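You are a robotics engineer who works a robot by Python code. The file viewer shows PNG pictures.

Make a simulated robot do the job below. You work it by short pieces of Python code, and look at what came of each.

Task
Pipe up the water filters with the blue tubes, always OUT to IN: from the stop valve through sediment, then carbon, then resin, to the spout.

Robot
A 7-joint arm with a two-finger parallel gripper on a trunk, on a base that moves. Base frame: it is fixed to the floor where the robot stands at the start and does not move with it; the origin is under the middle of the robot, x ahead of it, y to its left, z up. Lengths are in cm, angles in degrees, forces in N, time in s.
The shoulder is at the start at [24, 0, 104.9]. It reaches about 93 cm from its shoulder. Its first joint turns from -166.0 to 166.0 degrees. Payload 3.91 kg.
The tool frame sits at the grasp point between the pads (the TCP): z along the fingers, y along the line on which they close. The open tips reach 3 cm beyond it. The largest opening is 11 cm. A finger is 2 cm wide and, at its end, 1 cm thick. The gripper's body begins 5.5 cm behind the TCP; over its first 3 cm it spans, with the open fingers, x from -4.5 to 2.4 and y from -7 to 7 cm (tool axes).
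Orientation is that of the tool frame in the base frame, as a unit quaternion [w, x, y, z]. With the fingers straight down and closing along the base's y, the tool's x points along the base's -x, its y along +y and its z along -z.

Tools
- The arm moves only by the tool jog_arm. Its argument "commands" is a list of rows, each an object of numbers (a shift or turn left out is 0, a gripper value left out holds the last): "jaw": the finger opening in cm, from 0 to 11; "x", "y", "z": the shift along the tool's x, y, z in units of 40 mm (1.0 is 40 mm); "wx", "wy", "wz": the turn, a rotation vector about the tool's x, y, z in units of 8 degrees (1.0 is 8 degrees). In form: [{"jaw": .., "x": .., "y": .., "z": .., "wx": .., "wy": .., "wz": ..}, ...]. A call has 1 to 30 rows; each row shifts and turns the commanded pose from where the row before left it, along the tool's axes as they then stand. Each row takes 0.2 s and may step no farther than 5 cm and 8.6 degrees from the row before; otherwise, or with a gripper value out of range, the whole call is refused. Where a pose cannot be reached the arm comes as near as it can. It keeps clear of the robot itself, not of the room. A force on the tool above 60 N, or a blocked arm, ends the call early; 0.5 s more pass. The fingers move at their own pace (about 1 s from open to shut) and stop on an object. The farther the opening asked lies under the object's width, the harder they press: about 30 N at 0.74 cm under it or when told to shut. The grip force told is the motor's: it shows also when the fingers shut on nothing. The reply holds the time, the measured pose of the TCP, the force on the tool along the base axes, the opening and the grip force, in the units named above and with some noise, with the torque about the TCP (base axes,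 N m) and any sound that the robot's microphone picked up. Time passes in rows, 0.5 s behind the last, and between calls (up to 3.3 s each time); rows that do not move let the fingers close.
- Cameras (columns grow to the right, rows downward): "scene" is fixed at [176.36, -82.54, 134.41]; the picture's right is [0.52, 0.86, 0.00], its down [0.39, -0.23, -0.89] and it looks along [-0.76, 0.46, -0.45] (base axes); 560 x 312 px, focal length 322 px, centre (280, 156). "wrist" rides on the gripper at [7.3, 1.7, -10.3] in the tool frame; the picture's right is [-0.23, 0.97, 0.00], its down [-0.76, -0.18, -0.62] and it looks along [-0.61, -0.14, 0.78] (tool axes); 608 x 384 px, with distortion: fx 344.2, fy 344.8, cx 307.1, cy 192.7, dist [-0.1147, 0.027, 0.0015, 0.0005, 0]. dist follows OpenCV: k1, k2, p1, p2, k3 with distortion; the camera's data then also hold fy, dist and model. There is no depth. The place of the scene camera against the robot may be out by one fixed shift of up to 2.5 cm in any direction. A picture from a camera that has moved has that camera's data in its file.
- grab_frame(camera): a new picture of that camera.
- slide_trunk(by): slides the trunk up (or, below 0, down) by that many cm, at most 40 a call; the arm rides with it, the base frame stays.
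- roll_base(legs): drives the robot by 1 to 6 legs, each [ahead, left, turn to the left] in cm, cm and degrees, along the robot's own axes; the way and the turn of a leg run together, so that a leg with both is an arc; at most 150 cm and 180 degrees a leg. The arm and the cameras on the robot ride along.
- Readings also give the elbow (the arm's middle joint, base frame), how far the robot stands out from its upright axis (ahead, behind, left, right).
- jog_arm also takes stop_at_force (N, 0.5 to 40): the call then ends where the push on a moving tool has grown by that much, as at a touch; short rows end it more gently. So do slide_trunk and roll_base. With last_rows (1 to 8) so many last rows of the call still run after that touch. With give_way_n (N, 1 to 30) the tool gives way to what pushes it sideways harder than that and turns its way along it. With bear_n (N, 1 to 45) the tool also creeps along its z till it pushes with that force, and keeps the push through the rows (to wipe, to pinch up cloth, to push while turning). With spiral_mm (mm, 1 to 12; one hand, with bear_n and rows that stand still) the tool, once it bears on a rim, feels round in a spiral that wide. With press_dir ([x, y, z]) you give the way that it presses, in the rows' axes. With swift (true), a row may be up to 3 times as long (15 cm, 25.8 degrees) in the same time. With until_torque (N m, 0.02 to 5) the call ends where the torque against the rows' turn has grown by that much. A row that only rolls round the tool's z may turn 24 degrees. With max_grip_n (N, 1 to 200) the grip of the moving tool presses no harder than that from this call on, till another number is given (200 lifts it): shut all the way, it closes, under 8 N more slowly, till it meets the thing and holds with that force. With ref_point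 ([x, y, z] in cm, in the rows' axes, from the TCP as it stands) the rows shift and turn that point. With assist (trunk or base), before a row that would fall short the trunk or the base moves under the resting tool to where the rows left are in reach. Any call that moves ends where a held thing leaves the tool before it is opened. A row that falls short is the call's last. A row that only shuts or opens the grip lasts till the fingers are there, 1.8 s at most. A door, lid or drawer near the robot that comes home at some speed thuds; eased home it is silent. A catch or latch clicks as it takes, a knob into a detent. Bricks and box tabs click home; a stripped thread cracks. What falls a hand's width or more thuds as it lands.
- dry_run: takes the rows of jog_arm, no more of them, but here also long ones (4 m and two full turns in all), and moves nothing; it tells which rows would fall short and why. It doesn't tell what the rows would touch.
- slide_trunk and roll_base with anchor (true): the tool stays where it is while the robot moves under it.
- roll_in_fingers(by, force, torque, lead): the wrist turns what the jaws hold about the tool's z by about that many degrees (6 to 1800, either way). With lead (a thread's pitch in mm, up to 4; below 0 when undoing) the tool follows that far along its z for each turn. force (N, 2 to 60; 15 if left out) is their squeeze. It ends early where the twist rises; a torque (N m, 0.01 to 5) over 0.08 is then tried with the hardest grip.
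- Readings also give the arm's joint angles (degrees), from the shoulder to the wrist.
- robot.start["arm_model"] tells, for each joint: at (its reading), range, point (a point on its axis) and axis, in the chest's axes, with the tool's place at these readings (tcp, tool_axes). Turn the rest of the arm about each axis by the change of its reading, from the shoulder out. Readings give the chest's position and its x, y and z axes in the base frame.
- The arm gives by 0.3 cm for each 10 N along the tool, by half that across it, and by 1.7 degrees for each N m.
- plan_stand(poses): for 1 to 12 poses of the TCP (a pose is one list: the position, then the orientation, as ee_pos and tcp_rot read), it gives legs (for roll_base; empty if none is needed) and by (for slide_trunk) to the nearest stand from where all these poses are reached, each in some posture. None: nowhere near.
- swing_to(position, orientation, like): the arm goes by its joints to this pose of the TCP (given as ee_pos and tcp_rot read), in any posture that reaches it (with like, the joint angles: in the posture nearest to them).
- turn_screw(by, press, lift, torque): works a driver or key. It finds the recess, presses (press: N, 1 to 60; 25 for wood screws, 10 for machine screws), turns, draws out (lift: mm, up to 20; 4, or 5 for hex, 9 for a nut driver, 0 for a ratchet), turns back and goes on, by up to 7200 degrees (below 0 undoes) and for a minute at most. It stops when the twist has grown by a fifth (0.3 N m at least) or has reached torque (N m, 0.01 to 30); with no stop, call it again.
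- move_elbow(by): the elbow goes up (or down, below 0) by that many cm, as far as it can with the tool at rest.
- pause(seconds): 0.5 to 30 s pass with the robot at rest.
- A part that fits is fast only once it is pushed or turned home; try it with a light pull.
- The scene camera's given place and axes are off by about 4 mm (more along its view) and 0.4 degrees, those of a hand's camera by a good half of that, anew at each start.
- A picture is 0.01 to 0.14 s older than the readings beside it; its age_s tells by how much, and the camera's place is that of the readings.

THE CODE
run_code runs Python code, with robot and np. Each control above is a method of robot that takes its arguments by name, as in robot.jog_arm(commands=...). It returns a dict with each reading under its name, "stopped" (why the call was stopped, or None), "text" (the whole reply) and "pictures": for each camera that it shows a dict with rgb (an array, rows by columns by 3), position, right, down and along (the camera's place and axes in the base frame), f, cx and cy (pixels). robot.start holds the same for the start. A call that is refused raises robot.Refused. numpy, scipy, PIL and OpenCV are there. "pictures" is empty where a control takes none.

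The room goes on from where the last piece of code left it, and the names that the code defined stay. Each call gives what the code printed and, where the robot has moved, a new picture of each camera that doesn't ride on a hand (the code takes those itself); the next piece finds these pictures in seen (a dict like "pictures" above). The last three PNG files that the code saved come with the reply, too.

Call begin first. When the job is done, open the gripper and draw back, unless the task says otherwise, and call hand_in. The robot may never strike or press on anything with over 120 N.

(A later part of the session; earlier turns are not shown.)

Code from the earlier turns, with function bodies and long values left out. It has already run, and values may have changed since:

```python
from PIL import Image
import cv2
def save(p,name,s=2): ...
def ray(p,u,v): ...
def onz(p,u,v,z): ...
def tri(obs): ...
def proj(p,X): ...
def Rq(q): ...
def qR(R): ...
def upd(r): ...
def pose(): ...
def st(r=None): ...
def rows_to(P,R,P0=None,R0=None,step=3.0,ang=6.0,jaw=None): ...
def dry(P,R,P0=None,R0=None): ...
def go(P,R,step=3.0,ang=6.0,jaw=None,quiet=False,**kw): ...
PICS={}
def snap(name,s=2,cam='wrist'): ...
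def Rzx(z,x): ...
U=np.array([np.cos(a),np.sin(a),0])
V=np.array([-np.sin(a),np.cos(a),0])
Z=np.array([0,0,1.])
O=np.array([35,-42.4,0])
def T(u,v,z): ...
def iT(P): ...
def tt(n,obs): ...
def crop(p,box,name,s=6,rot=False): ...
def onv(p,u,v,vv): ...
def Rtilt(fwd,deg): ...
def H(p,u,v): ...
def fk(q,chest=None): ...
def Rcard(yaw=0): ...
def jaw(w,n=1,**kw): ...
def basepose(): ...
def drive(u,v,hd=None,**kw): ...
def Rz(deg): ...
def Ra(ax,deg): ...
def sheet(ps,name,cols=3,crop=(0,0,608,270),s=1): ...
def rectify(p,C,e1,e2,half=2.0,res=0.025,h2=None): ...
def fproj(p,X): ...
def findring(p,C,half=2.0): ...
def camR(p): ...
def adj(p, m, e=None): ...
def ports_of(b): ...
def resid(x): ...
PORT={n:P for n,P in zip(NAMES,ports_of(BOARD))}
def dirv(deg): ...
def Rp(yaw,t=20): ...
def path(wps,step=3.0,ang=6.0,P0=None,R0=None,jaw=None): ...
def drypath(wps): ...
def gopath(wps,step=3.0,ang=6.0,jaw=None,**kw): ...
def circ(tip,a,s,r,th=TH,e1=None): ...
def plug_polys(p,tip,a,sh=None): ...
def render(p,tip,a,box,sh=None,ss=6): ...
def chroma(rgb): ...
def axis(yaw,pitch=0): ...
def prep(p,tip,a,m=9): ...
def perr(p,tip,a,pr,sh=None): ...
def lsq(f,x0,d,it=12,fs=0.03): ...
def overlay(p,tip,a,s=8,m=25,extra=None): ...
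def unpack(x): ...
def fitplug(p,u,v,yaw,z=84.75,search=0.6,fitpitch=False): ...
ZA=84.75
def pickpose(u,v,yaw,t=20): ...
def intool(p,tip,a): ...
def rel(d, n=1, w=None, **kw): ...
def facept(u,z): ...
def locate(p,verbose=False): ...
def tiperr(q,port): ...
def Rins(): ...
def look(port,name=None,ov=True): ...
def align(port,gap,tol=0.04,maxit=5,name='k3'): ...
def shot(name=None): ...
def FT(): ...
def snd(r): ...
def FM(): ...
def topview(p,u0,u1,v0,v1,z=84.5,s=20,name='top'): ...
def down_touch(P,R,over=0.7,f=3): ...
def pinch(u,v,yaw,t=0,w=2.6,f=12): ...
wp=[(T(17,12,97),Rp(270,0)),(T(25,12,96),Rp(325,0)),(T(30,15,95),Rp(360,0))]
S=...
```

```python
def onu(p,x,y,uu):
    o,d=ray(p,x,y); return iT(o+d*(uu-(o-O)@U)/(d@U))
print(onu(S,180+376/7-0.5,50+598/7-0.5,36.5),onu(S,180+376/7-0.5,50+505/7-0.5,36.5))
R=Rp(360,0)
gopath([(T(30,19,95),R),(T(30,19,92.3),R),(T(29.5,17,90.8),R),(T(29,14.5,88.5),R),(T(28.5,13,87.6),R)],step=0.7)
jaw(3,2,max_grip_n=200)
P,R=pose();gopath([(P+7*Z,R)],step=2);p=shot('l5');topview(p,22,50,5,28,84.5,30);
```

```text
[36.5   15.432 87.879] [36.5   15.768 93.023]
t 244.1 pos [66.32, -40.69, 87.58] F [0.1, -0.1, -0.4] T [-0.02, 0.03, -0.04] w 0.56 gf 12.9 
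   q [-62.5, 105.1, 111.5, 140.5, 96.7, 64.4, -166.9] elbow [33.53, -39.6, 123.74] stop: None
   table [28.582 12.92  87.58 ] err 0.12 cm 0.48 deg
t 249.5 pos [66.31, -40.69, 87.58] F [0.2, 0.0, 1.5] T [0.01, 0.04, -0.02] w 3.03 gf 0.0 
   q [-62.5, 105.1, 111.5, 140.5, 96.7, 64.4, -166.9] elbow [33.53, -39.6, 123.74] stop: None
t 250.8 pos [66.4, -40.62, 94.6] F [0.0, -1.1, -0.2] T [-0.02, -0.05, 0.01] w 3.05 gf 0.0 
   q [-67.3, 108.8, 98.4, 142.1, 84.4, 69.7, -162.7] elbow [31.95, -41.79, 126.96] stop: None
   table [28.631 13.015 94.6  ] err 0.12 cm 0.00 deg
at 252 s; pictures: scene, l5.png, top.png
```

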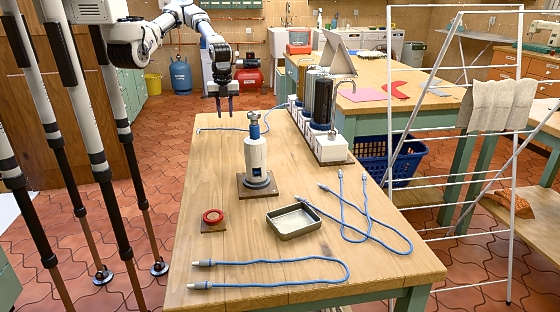

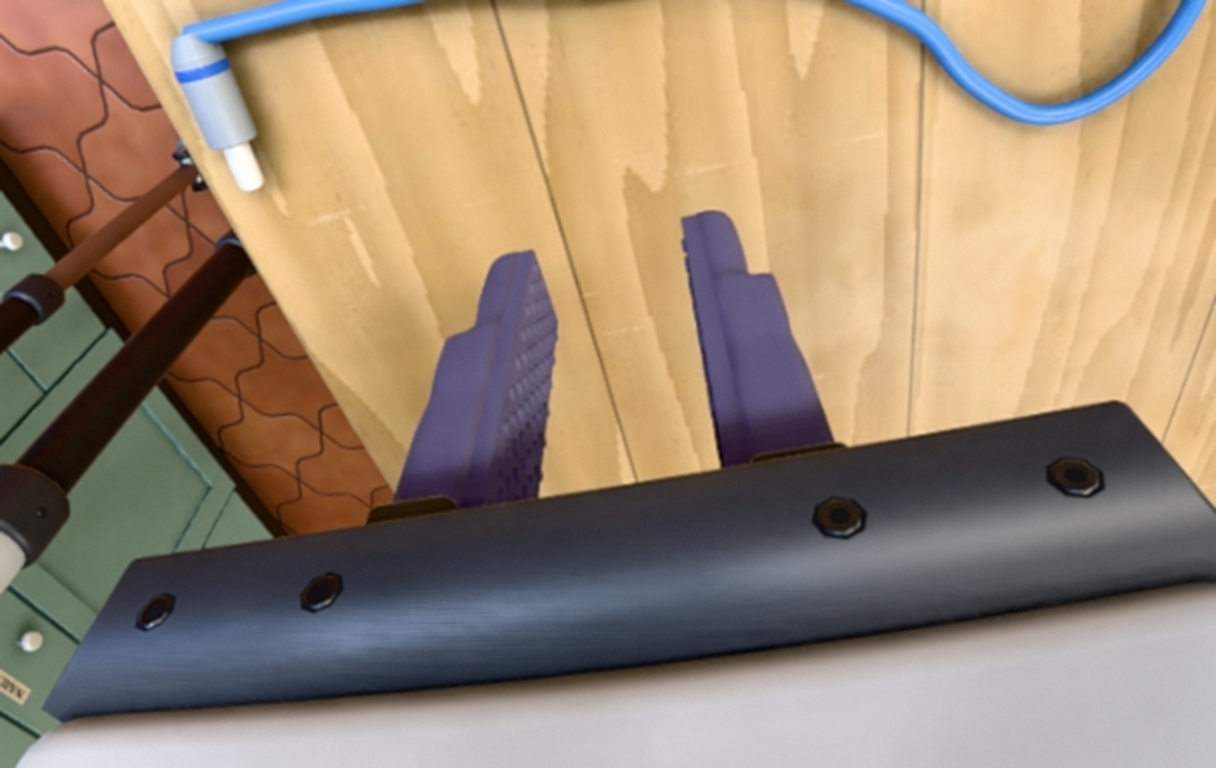

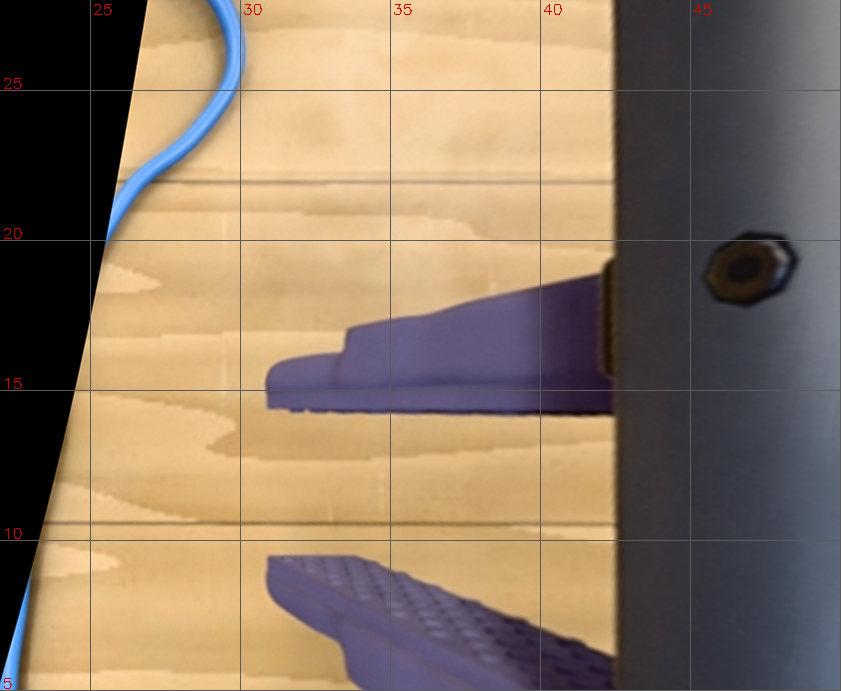

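```python
l5=PICS['l5'];gA=iT(onz(l5,250/2,188/2,ZA));gB=iT(onz(l5,188/2,38/2,ZA));print(gA,gB,np.degrees(np.arctan2(*(gA-gB)[1::-1])))
gopath([(T(30,17,102),Rp(340,0)),(T(34,20,104),Rp(220,0)),(T(38,20,104),Rp(100,0))],step=3,ang=8)
drive(3,-41,90)
drypath([(T(18,12,100),Rp(45,15)),(T(22,2,93),Rp(0)),(T(23,1,87.2),Rp(0))])
```

```text
[26.581  1.496 84.75 ] [22.064  2.045 84.75 ] -6.925061464282141
t 259.3 pos [77.67, -37.57, 103.99] F [0.0, -0.1, 0.6] T [0.01, 0.03, -0.01] w 3.05 gf 0.1 
   q [-46.7, 95.3, 78.5, 124.9, 78.9, 96.4, 91.1] elbow [41.95, -34.27, 119.56] stop: None
   table [ 38.036  19.934 103.99 ] err 0.08 cm 0.42 deg
base [  2.7 -40.6  89.9] tcp [ 13.541  20.311 103.97 ] stands out [65.7, 34.0, 34.0, 34.0]
16 would fall short: row 9, 10, 11, 12, 13, 14 (row 9: joint 4 at its end (1 is at the shoulder); short by 1.4 cm and 5.0 degrees; the last pose is in reach with the trunk moved by -30.0 cm; with assist the robot looks for a place from which the rows are in reach)
at 262 s; pictures: scene
```

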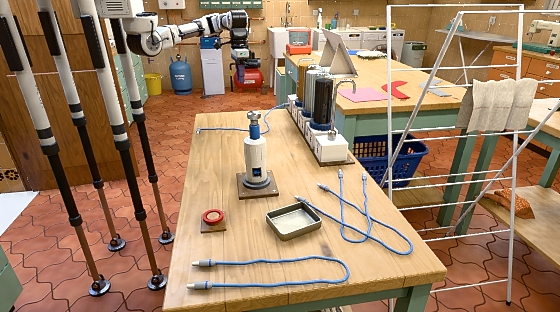

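```python
drive(-2,-47,90)
g=(26.6,1.5,-7);P,R=pickpose(*g)
ok=drypath([(T(18,10,100),Rp(45,15)),(P+5*Z,R),(P,R)])
if ok:
    gopath([(T(18,10,100),Rp(45,15)),(P+4*Z,R)],jaw=3.4)
    p=shot('m1');g=fitplug(p,*g[:3]);print(g)
    Image.fromarray(overlay(p,T(g[0],g[1],ZA),axis(g[2]),s=6)).save('ov.png')
```

```text
base [ -1.8 -47.1  89.9] tcp [  8.952  13.919 104.06 ] stands out [65.7, 34.0, 34.0, 34.0]
16 every row is in reach
t 267.4 pos [56.8, -48.74, 91.12] F [-0.2, 0.4, -0.5] T [0.02, 0.02, 0.01] w 3.44 gf 0.0 
   q [-35.7, 86.7, 99.0, 139.1, 101.7, 66.8, 172.3] elbow [19.5, -27.43, 113.06] stop: None
   table [22.617  1.972 91.12 ] err 0.16 cm 0.29 deg
(26.267759849520107, 1.5382400176891018, -9.383990333871786, 0.09339762527305252)
at 268 s; pictures: scene, m1.png, ov.png
```

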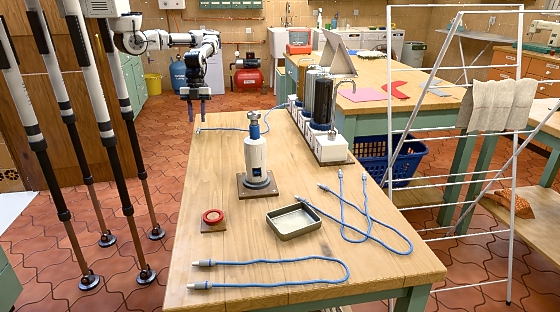

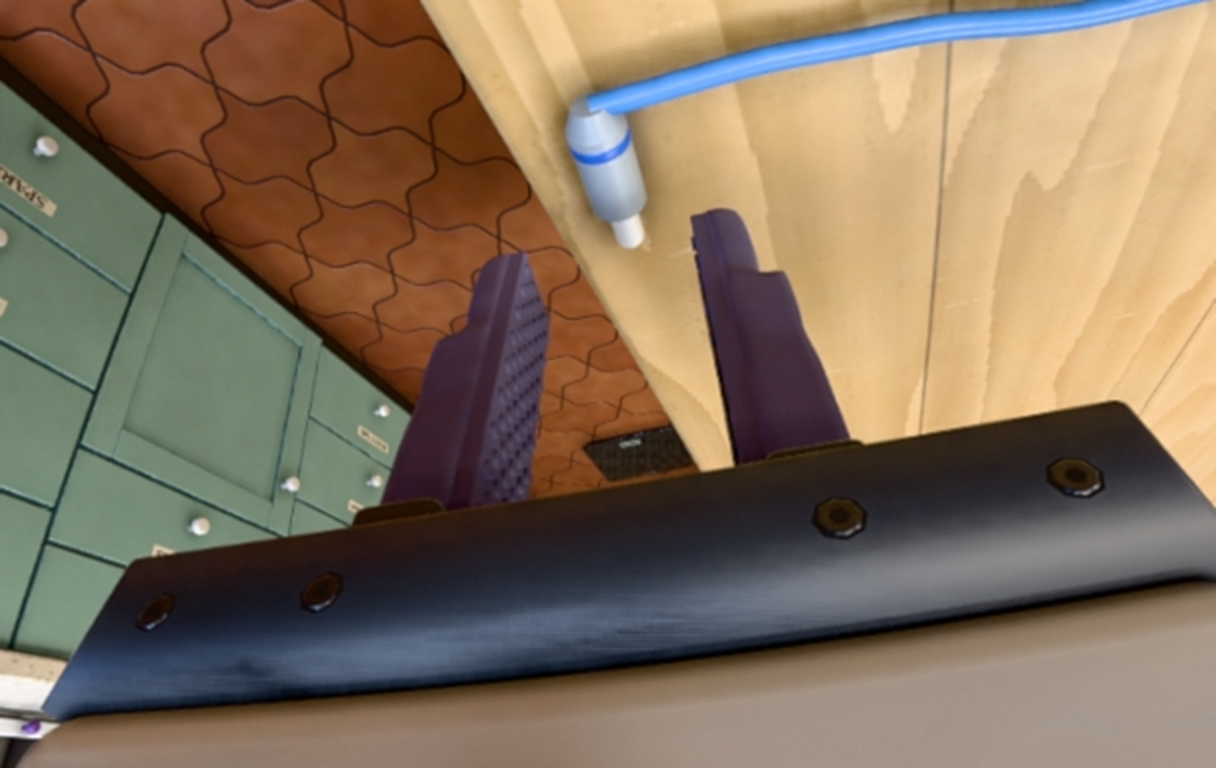

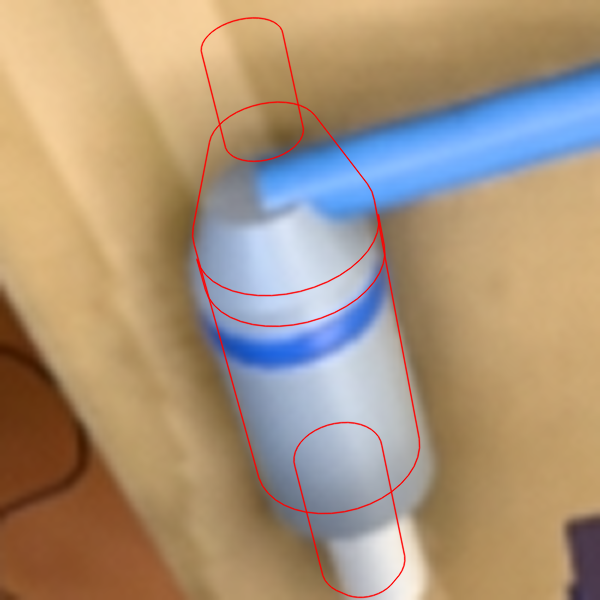

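```python
def prep(p,tip,a,m=9,full=False):
    pts=np.vstack([q for k,q in plug_polys(p,tip,a)])
    box=(max(0,int(pts[:,0].min())-m),max(0,int(pts[:,1].min())-m),min(608,int(pts[:,0].max())+m),min(384,int(pts[:,1].max())+m))
    sub=p['rgb'][box[1]:box[3],box[0]:box[2]]
    c=np.clip(chroma(sub),-0.11,0.33)
    M=render(p,tip,a,box);w=cv2.dilate((M[...,1:4].sum(2)>0.3).astype(np.uint8),cv2.getStructuringElement(cv2.MORPH_ELLIPSE,(11,11)))>0
    if full: w[:]=True
    f=sub.astype(np.float32)
    tube=(chroma(sub)>0.17)&(f[...,1]>0.58*f[...,2])   # light tube blue, not the dark blue ring
    tube=cv2.morphologyEx(tube.astype(np.uint8),cv2.MORPH_OPEN,np.ones((5,5)))
    fing=cv2.morphologyEx(((f[...,1]<f[...,0]-3)&(f[...,1]<f[...,2]-10)).astype(np.uint8),cv2.MORPH_OPEN,np.ones((3,3)))
    w&=cv2.dilate(tube|fing,np.ones((5,5)))==0
    return box,c,w
def perr(p,tip,a,pr,sh=None):
    box,c,w=pr;M=render(p,tip,a,box,sh)[w];y=c[w]
    M=np.stack([M[:,0]+M[:,4],M[:,1],M[:,2],M[:,3]],1)
    col=np.linalg.solve(M.T@M+10*np.eye(4),M.T@y+10*np.array([-0.11,0.0,0.05,0.33]))
    return M@col-y
def fitplug(p,u,v,yaw,z=None,search=0.6):
    z=z or ZA
    if search:
        pr=prep(p,T(u,v,z),axis(yaw),m=16,full=True)
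        best=min((float((perr(p,T(u+du,v+dv,z),axis(yaw),pr)**2).mean()),du,dv) for du in np.linspace(-search,search,9) for dv in np.linspace(-search,search,9))
        u+=best[1];v+=best[2]
    for rep in range(2):
        pr=prep(p,T(u,v,z),axis(yaw))
        c=iT(T(u,v,z)-3*axis(yaw))
        x,e=lsq(lambda x:perr(p,T(x[0],x[1],z)+3*axis(x[2]),axis(x[2]),pr),[c[0],c[1],yaw],[.04,.04,1.0])
        yaw=x[2];u,v,_=iT(T(x[0],x[1],z)+3*axis(yaw))
    return float(u),float(v),float(yaw),e
ZA=84.70
g=fitplug(p,26.8,1.5,-8);print(g)
Image.fromarray(overlay(p,T(g[0],g[1],ZA),axis(g[2]),s=6)).save('ov.png')
```

```text
(26.708605716433986, 1.5821758791396254, -6.477777847849071, 0.027740791900175175)
at 268 s; pictures: ov.png
```

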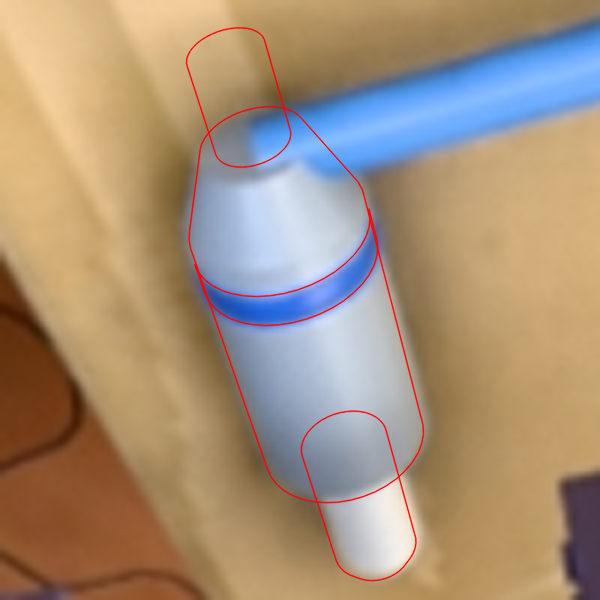

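```python
SG=2.9
def grab(g,name='g',t=20):
    P,R=pickpose(*g[:3],t=t)
    down_touch(P-0.08*Z,R)
    rel(0.03*Z)
    p0=shot();g0=fitplug(p0,*g[:3],search=0.3);tip0,a0=intool(p0,T(g0[0],g0[1],ZA),axis(g0[2]));print('  before closing',tip0,a0,'err',g0[3],'z',p0['tcp'][0][2])
    jaw(1.9,1,max_grip_n=200);jaw(0,3)
    p1=shot(name+'a');g1=fitplug(p1,*g0[:3],search=0);tip1,a1=intool(p1,T(g1[0],g1[1],ZA),axis(g1[2]));print('  closed',tip1,a1,'err',g1[3])
    rel(4*Z,6);p2=shot(name+'b');st()
    tips=[(tip0,a0),(tip1,a1),(tip1,a1)]
    Image.fromarray(np.hstack([overlay(p,p['tcp'][0]+p['tcp'][1]@t_,p['tcp'][1]@a_,s=5) for p,(t_,a_) in zip((p0,p1,p2),tips)])).save('ov.png')
    return tip1,a1
tip1,a1=grab(g,'m2')
```

```text
t 269.1 pos [57.26, -48.9, 87.86] F [-0.5, 0.2, -0.1] T [0.02, 0.02, -0.02] w 3.44 gf 0.1 
   q [-34.8, 84.5, 104.3, 137.5, 107.1, 64.6, 172.0] elbow [19.94, -27.9, 111.43] stop: None
   table [23.104  1.99  87.86 ] err 0.19 cm 0.32 deg
  touch [23.165  1.917 87.14 ] [-0.202  0.244  0.1  ]
  before closing [-2.432 -0.074  3.495] [-0.94  -0.003  0.342] err 0.0386473257524479 z 87.15150422152311
t 272.8 pos [57.3, -48.99, 87.14] F [-0.2, 0.0, -0.1] T [-0.01, 0.01, 0.0] w 1.98 gf 0.1 
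   q [-34.8, 84.1, 105.4, 137.1, 108.1, 64.2, 172.1] elbow [20.01, -27.59, 110.82] stop: None
t 274.0 pos [57.3, -48.99, 87.14] F [-0.8, 0.3, -0.1] T [-0.01, 0.0, 0.01] w 1.27 gf 29.8 
   q [-34.8, 84.1, 105.4, 137.2, 108.1, 64.2, 172.1] elbow [20.01, -27.59, 110.82] stop: None
  closed [-2.452  0.022  3.503] [-0.94   0.012  0.342] err 0.04633923613032228
t 276.6 pos [57.35, -48.75, 91.35] F [-0.2, 0.3, 0.8] T [0.02, 0.0, 0.03] w 1.28 gf 29.7 
   q [-35.0, 87.4, 99.1, 138.7, 101.3, 66.1, 171.9] elbow [19.6, -27.65, 113.5] stop: None
at 277 s; pictures: scene, m2a.png, m2b.png, ov.png
```

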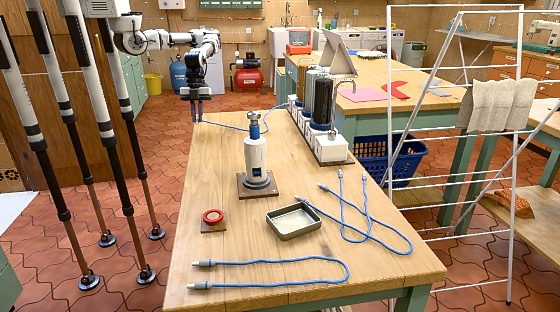

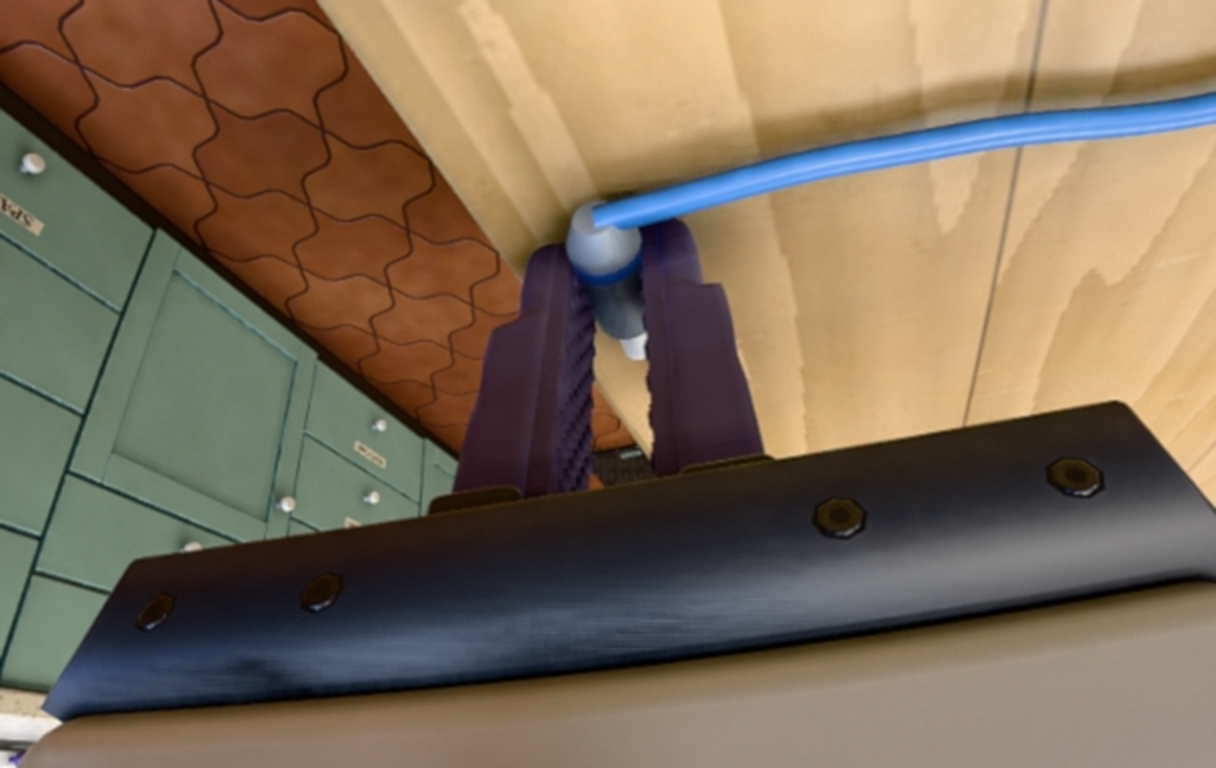

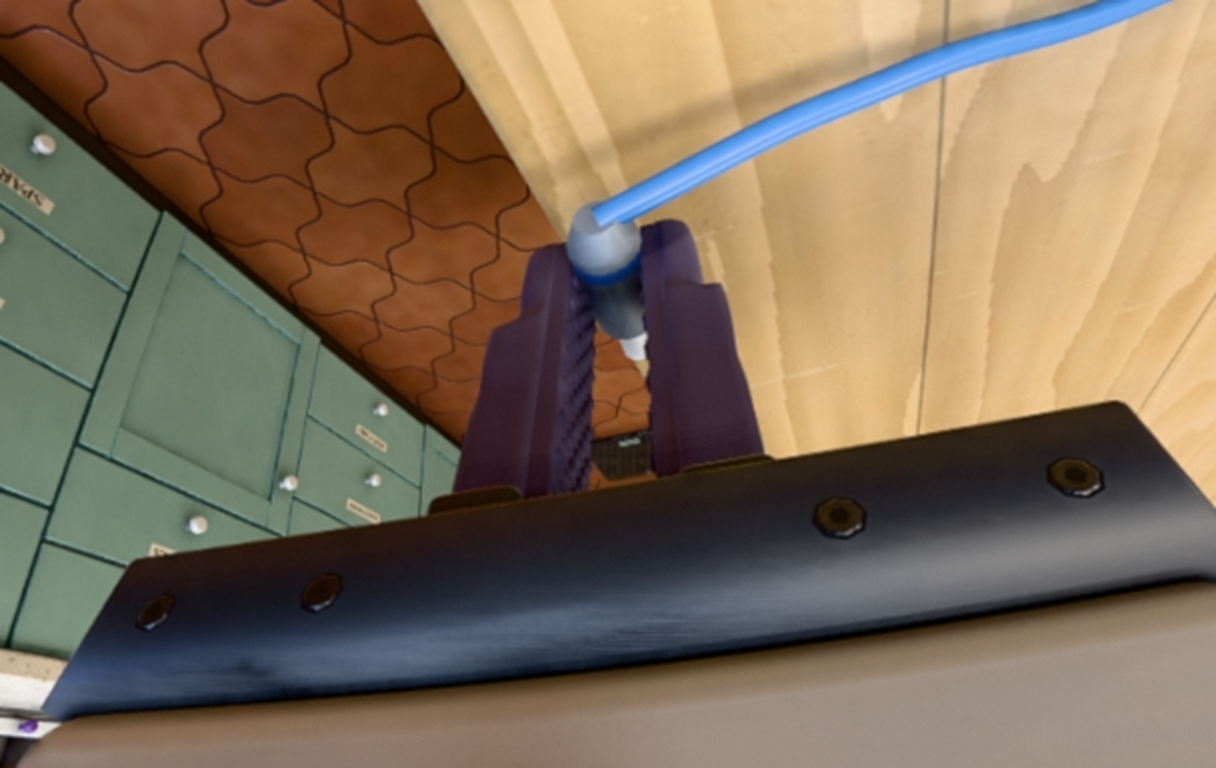

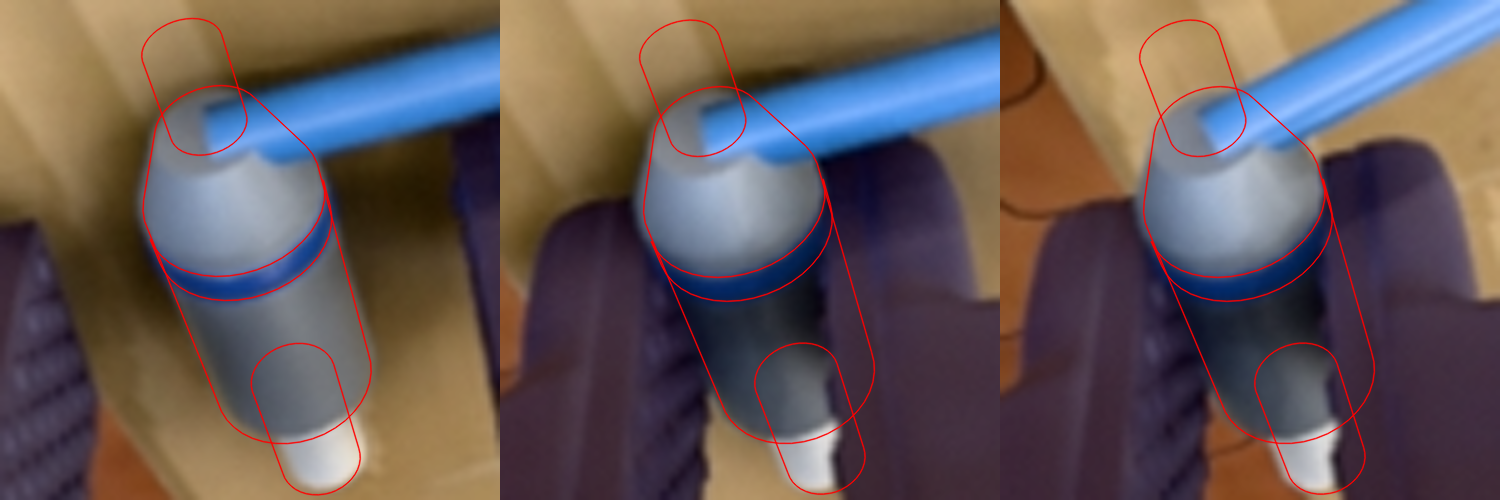

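```python
TIP=np.array([-2.45,-0.085,3.50]);AX=np.array([-0.94,0,0.342]);AX/=np.linalg.norm(AX)
wp=[(T(36,8,99),Rp(15)),(T(45,22,101),Rp(60)),(T(38,30,97),Rp(90))]
if drypath(wp):
    gopath(wp,step=2,ang=5);p=shot('m3')
def scene(box=(180,50,340,170),s=7,name='c2'):
    S=robot.grab_frame(camera='scene')['pictures']['scene'];crop(S,box,name,s);return S
S=scene()
```

```text
14 every row is in reach
t 282.1 pos [80.96, -28.17, 96.9] F [-0.8, 0.0, 0.7] T [-0.03, 0.0, 0.03] w 1.28 gf 30.2 
   q [2.1, 92.7, 93.9, 77.1, 106.0, 83.3, 98.9] elbow [42.37, -31.72, 117.73] stop: None
   table [37.704 29.887 96.9  ] err 0.33 cm 0.37 deg
at 283 s; pictures: scene, m3.png, c2.png
```

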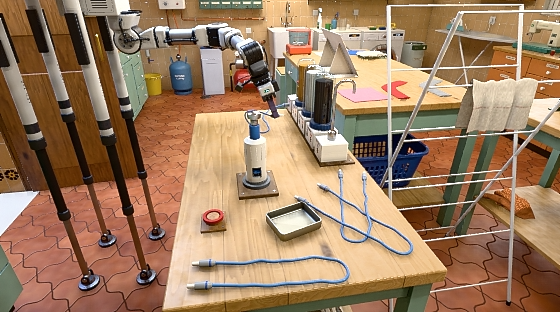

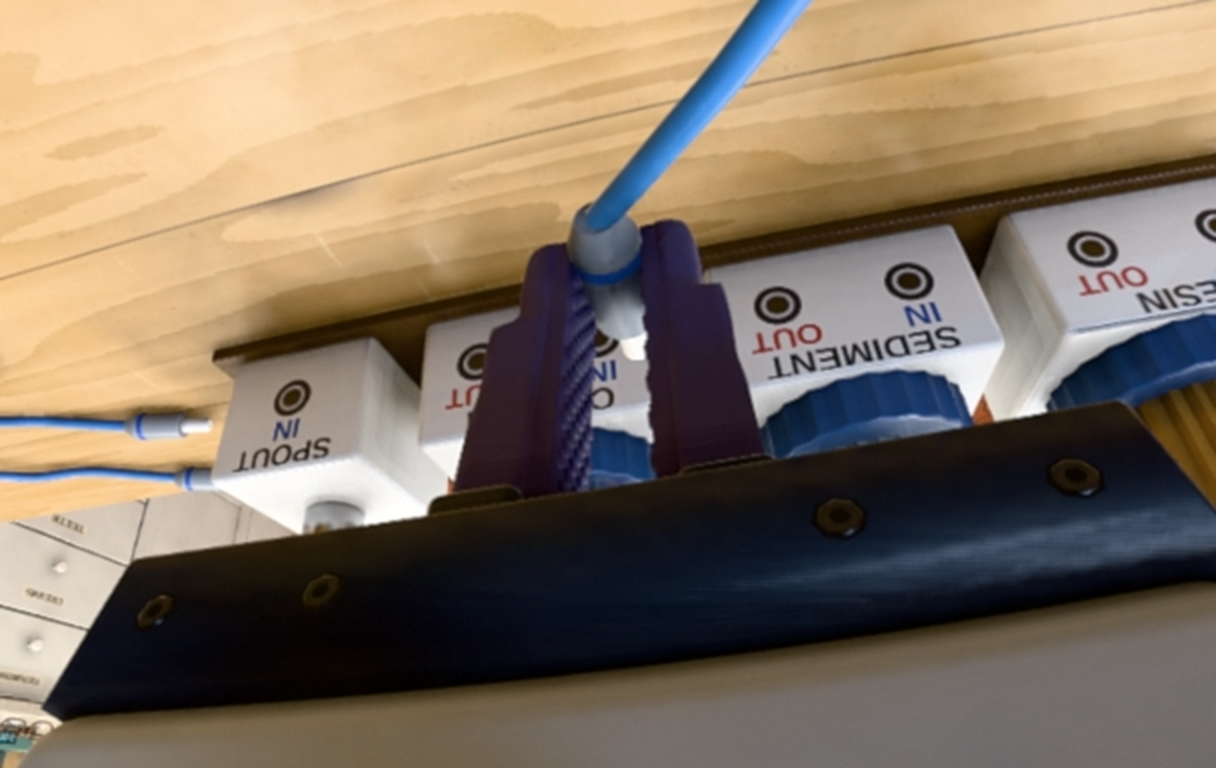

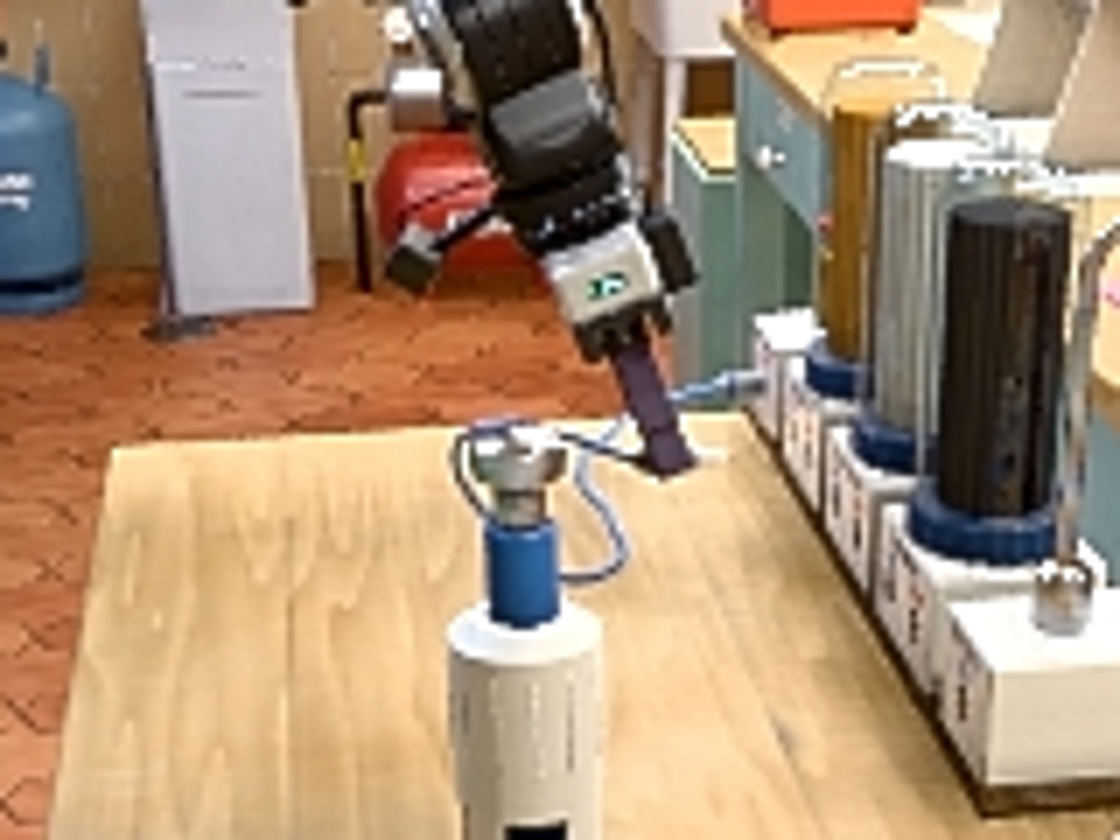

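```python
def overlay(p,tip,a,s=8,m=25,extra=None):
    pts=np.vstack([q for k,q in plug_polys(p,tip,a)]);c=(pts.min(0)+pts.max(0))/2;hw=56
    if extra: c=np.array([307,152])
    x0=int(np.clip(c[0]-hw,0,608-2*hw));y0=int(np.clip(c[1]-hw,0,384-2*hw))
    im=cv2.resize(p['rgb'][y0:y0+2*hw,x0:x0+2*hw],None,fx=s,fy=s,interpolation=cv2.INTER_CUBIC).copy()
    for k,q in plug_polys(p,tip,a)+(extra or []):
        if k!=4: cv2.polylines(im,[np.round(((q-[x0,y0]+0.5)*s-0.5)*16).astype(np.int32)],True,(255,0,0) if k<9 else (0,255,0),1,cv2.LINE_AA,4)
    return im
def approach(port):
    R=Rins()
    gopath([(PORT[port]-4*V+2.5*Z-R@TIP,R),(PORT[port]-1.5*V-R@TIP,R)],step=1.5)
    return align(port,0.4,tol=0.07,maxit=5,name='al')
def enter(port):
    r=rel(1.05*V,10,stop_at_force=7);print('  stop:',bool(r['stopped']),FT())
    return look(port,'al2')
q,e=approach('sed_in')
if max(abs(e[0]),abs(e[2]))<0.12: q,e,ang=enter('sed_in')
```

```text
t 285.4 pos [74.31, -17.98, 89.85] F [-0.7, 0.0, 0.6] T [0.0, -0.02, -0.01] w 1.28 gf 29.6 
   q [-8.2, 88.1, 98.7, 75.2, 108.9, 74.4, 108.5] elbow [36.29, -29.09, 114.82] stop: None
   table [27.819 36.983 89.85 ] err 0.07 cm 0.42 deg
  locate: n 8 shift [-0.028  0.071  0.104  0.027 -0.008  0.   ] rms px 0.08
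  tip-port (u,v,z) [-0.033 -1.453 -0.049] angles [-0.286  0.015] F [-0.5, 0.1, 0.0]
  locate: n 8 shift [ 0.019  0.053 -0.056  0.051  0.01  -0.007] rms px 0.10
  tip-port (u,v,z) [ 0.009 -0.376  0.032] angles [-0.272 -0.101] F [0.1, 0.2, -1.6]
  stop: False [-1.162 -2.811  3.3  ]
  locate: n 12 shift [-0.104  0.043 -0.051  0.124  0.014  0.119] rms px 0.09
  tip-port (u,v,z) [0.001 0.634 0.169] angles [-0.362  0.167] F [-3.2, -2.3, 3.2]
at 290 s; pictures: scene, al.png, al2.png, ov.png
```

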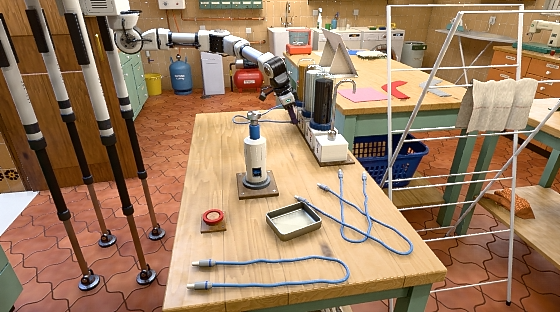

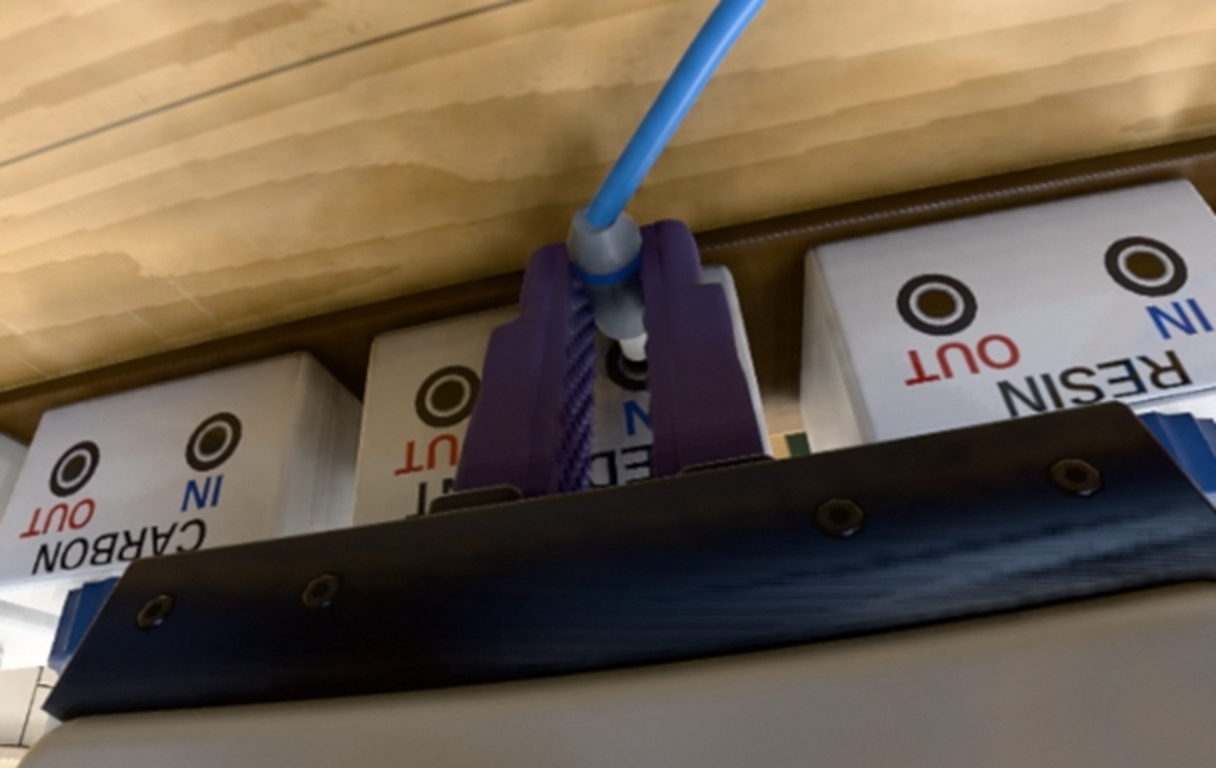

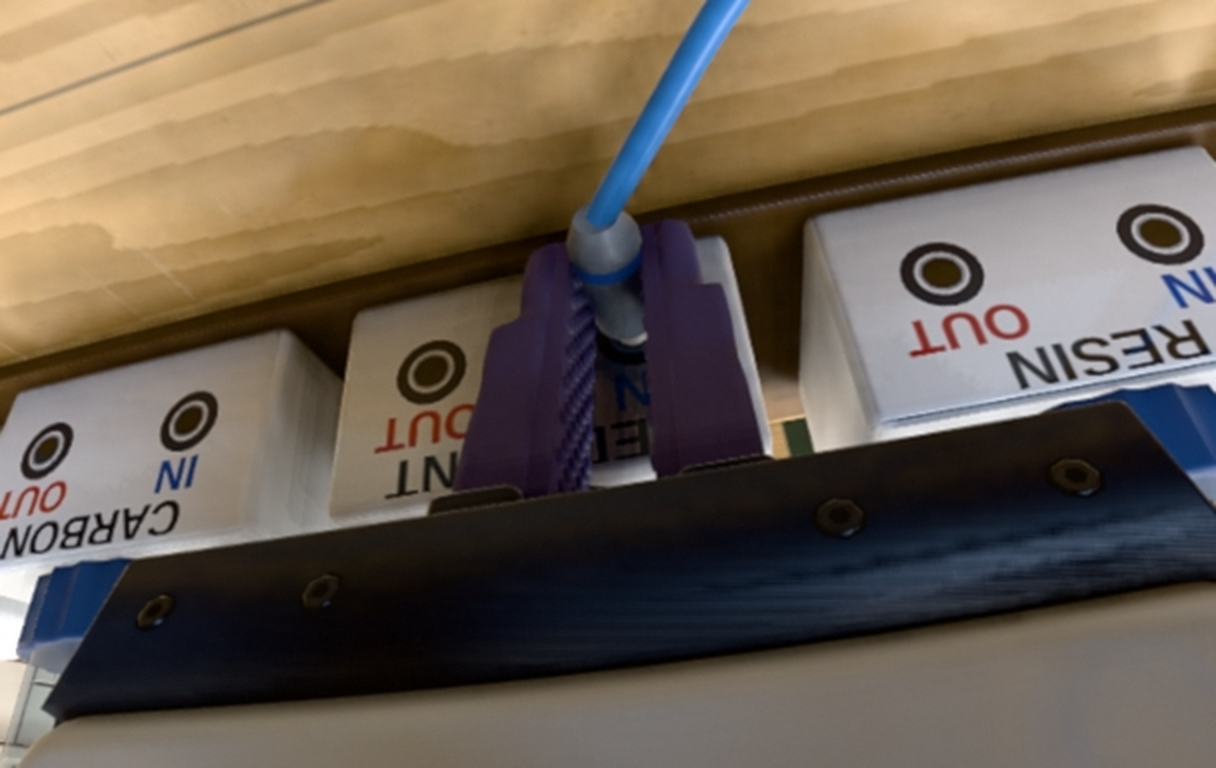

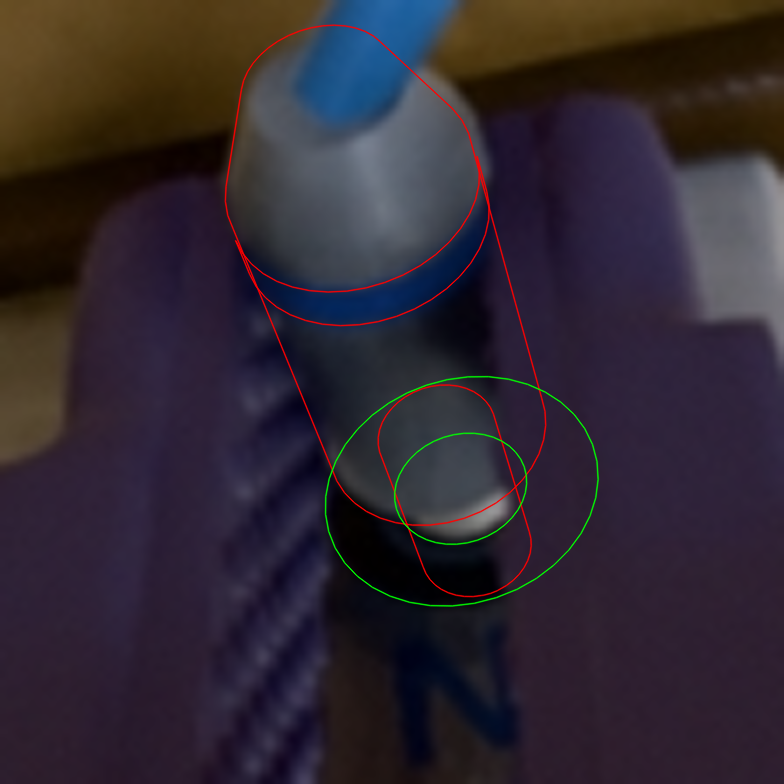

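```python
def home(port,fmax=19,n=10):
    snapd=False
    rel(0.06*FT()[2]*Z*0.5)   # ease the side load
    for i in range(n):
        r=rel(0.25*V,2,extra=[{},{}])
        s=snd(r);snapd|=any('snap' in x or 'click' in x for x in s)
        q=locate(shot());e,ang=tiperr(q,port);print(i,FT(),e,s,r['stopped'])
        if (snapd and -FT()[1]>15) or -FT()[1]>fmax+6 or r['stopped']: break
    print('snap heard' if snapd else 'NO SNAP');return snapd,e
def pulltest(port):
    F=FM();rel((F[1]/26)*V,3,extra=[{}]);F=FM();print('  unloaded',F)
    rel(((F[1]-5.5)/26)*V,3,extra=[{}]);F=FM()
    if F[1]<4: rel(((F[1]-5.5)/26)*V,2,extra=[{}]);F=FM()
    q=locate(shot());e,ang=tiperr(q,port);print('  pull',F,e)
    rel((F[1]/26)*V,2,extra=[{}]);print('  relaxed',FM())
    return F,e
ok,e=home('sed_in')
if ok: F,e2=pulltest('sed_in')
q,e,ang=look('sed_in','al2')
```

```text
0 [-2.222 -6.439  2.   ] [0.003 0.772 0.177] [] None
1 [ -3.028 -10.721   1.9  ] [0.006 0.892 0.173] [] None
2 [-3.529 -8.877  2.2  ] [0.006 1.125 0.172] [] None
3 [ -5.369 -10.77   -0.2  ] [0.008 1.334 0.17 ] ['heard: snap'] None
4 [ -6.306 -16.926   2.6  ] [0.006 1.342 0.165] [] None
snap heard
  unloaded [-2.392  0.359  0.1  ]
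  pull [-0.741  5.505  0.2  ] [0.003 1.337 0.174]
  relaxed [-2.569 -0.567 -0.2  ]
  locate: n 8 shift [ 0.02   0.037 -0.051  0.114  0.071 -0.035] rms px 0.08
  tip-port (u,v,z) [0.004 1.336 0.172] angles [-0.449  0.037] F [-1.9, 2.1, 0.1]
at 303 s; pictures: scene, al2.png, ov.png
```

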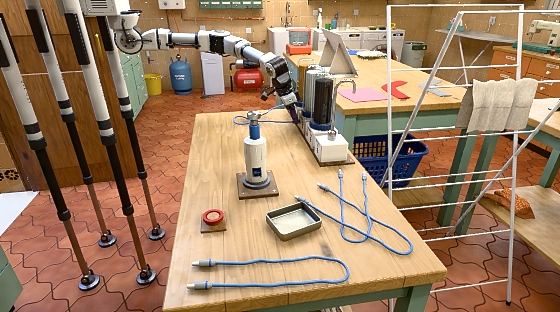

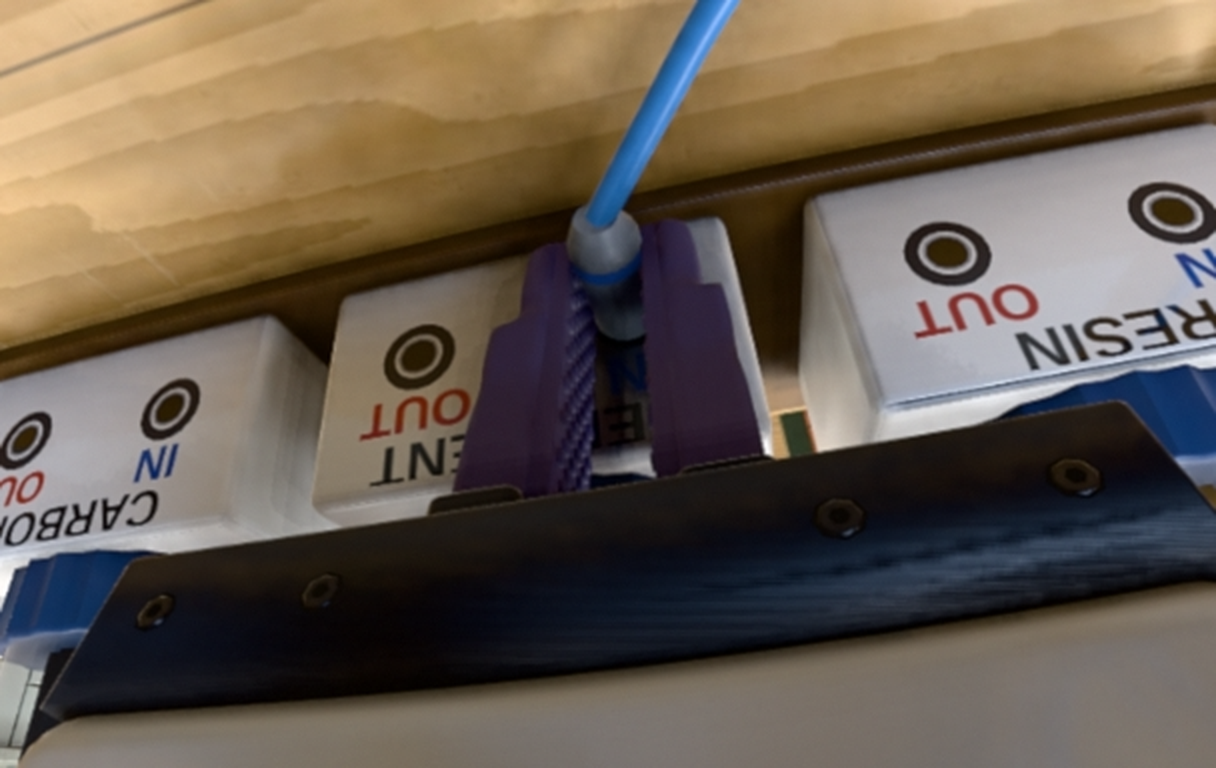

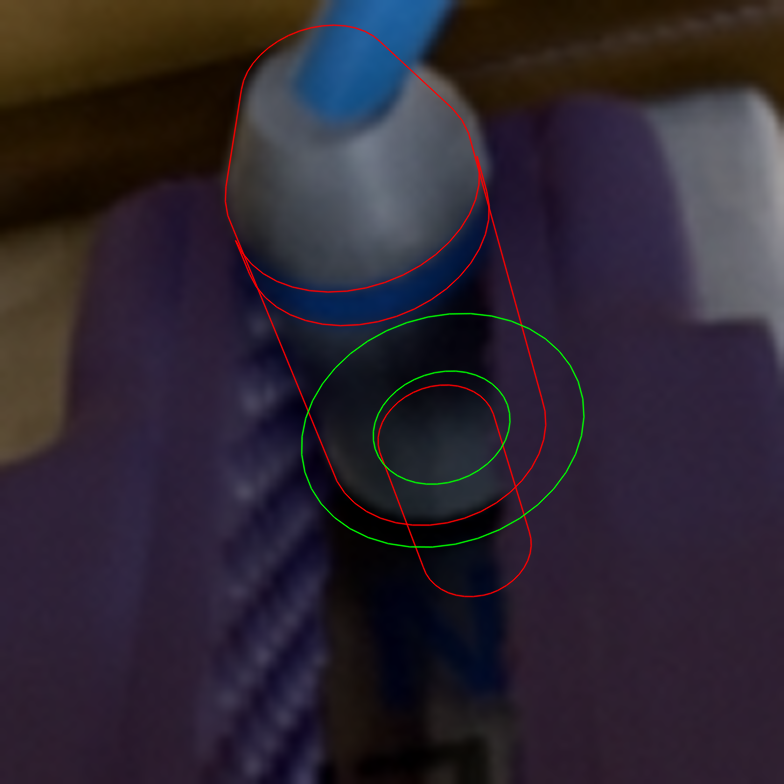

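```python
def release():
    jaw(2.8,2)
    P,R=pose()
    gopath([(P-1.2*V+4*Z,R),(P-7*V+14*Z,R)],step=1.5)
release();shot('m4')
gopath([(T(28,22,112),Rp(90,0))],jaw=11)
drive(45,-42,90)
gopath([(T(28,18,114),Rp(90,-8))]);p=shot('m5');topview(p,0,62,5,45,84.5,20);
```

```text
t 303.9 pos [75.38, -15.37, 90.11] F [-0.9, 0.3, 0.6] T [0.0, -0.02, 0.0] w 2.77 gf 0.1 
   q [-5.7, 87.9, 98.3, 67.7, 107.4, 73.1, 113.9] elbow [37.86, -29.58, 114.53] stop: None
t 306.5 pos [72.84, -21.93, 104.04] F [0.5, -0.8, 0.8] T [-0.02, -0.01, 0.01] w 2.77 gf 0.0 
   q [-11.9, 99.5, 89.8, 85.6, 99.9, 85.7, 105.8] elbow [34.25, -28.89, 122.01] stop: None
   table [ 27.877  32.769 104.04 ] err 0.08 cm 0.15 deg
t 308.7 pos [69.02, -31.92, 112.1] F [0.1, 0.4, -0.7] T [-0.04, 0.0, 0.03] w 10.99 gf 0.0 
   q [-12.5, 102.3, 78.4, 88.5, 77.5, 101.3, 101.5] elbow [33.78, -29.09, 124.42] stop: None
   table [ 27.928  22.073 112.1  ] err 0.14 cm 0.37 deg
base [ 45. -42.  90.] tcp [ 74.639  27.106 112.19 ] stands out [73.7, 34.0, 34.0, 36.6]
t 316.6 pos [67.82, -35.63, 113.73] F [-0.7, 0.4, -0.3] T [0.02, -0.01, 0.01] w 10.99 gf 0.0 
   q [-83.6, 107.0, 73.5, 112.2, 63.0, 104.4, 146.3] elbow [41.89, -56.55, 127.49] stop: None
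   table [ 28.151  18.18  113.73 ] err 0.36 cm 0.51 deg
at 317 s; pictures: scene, m4.png, m5.png, top.png
```

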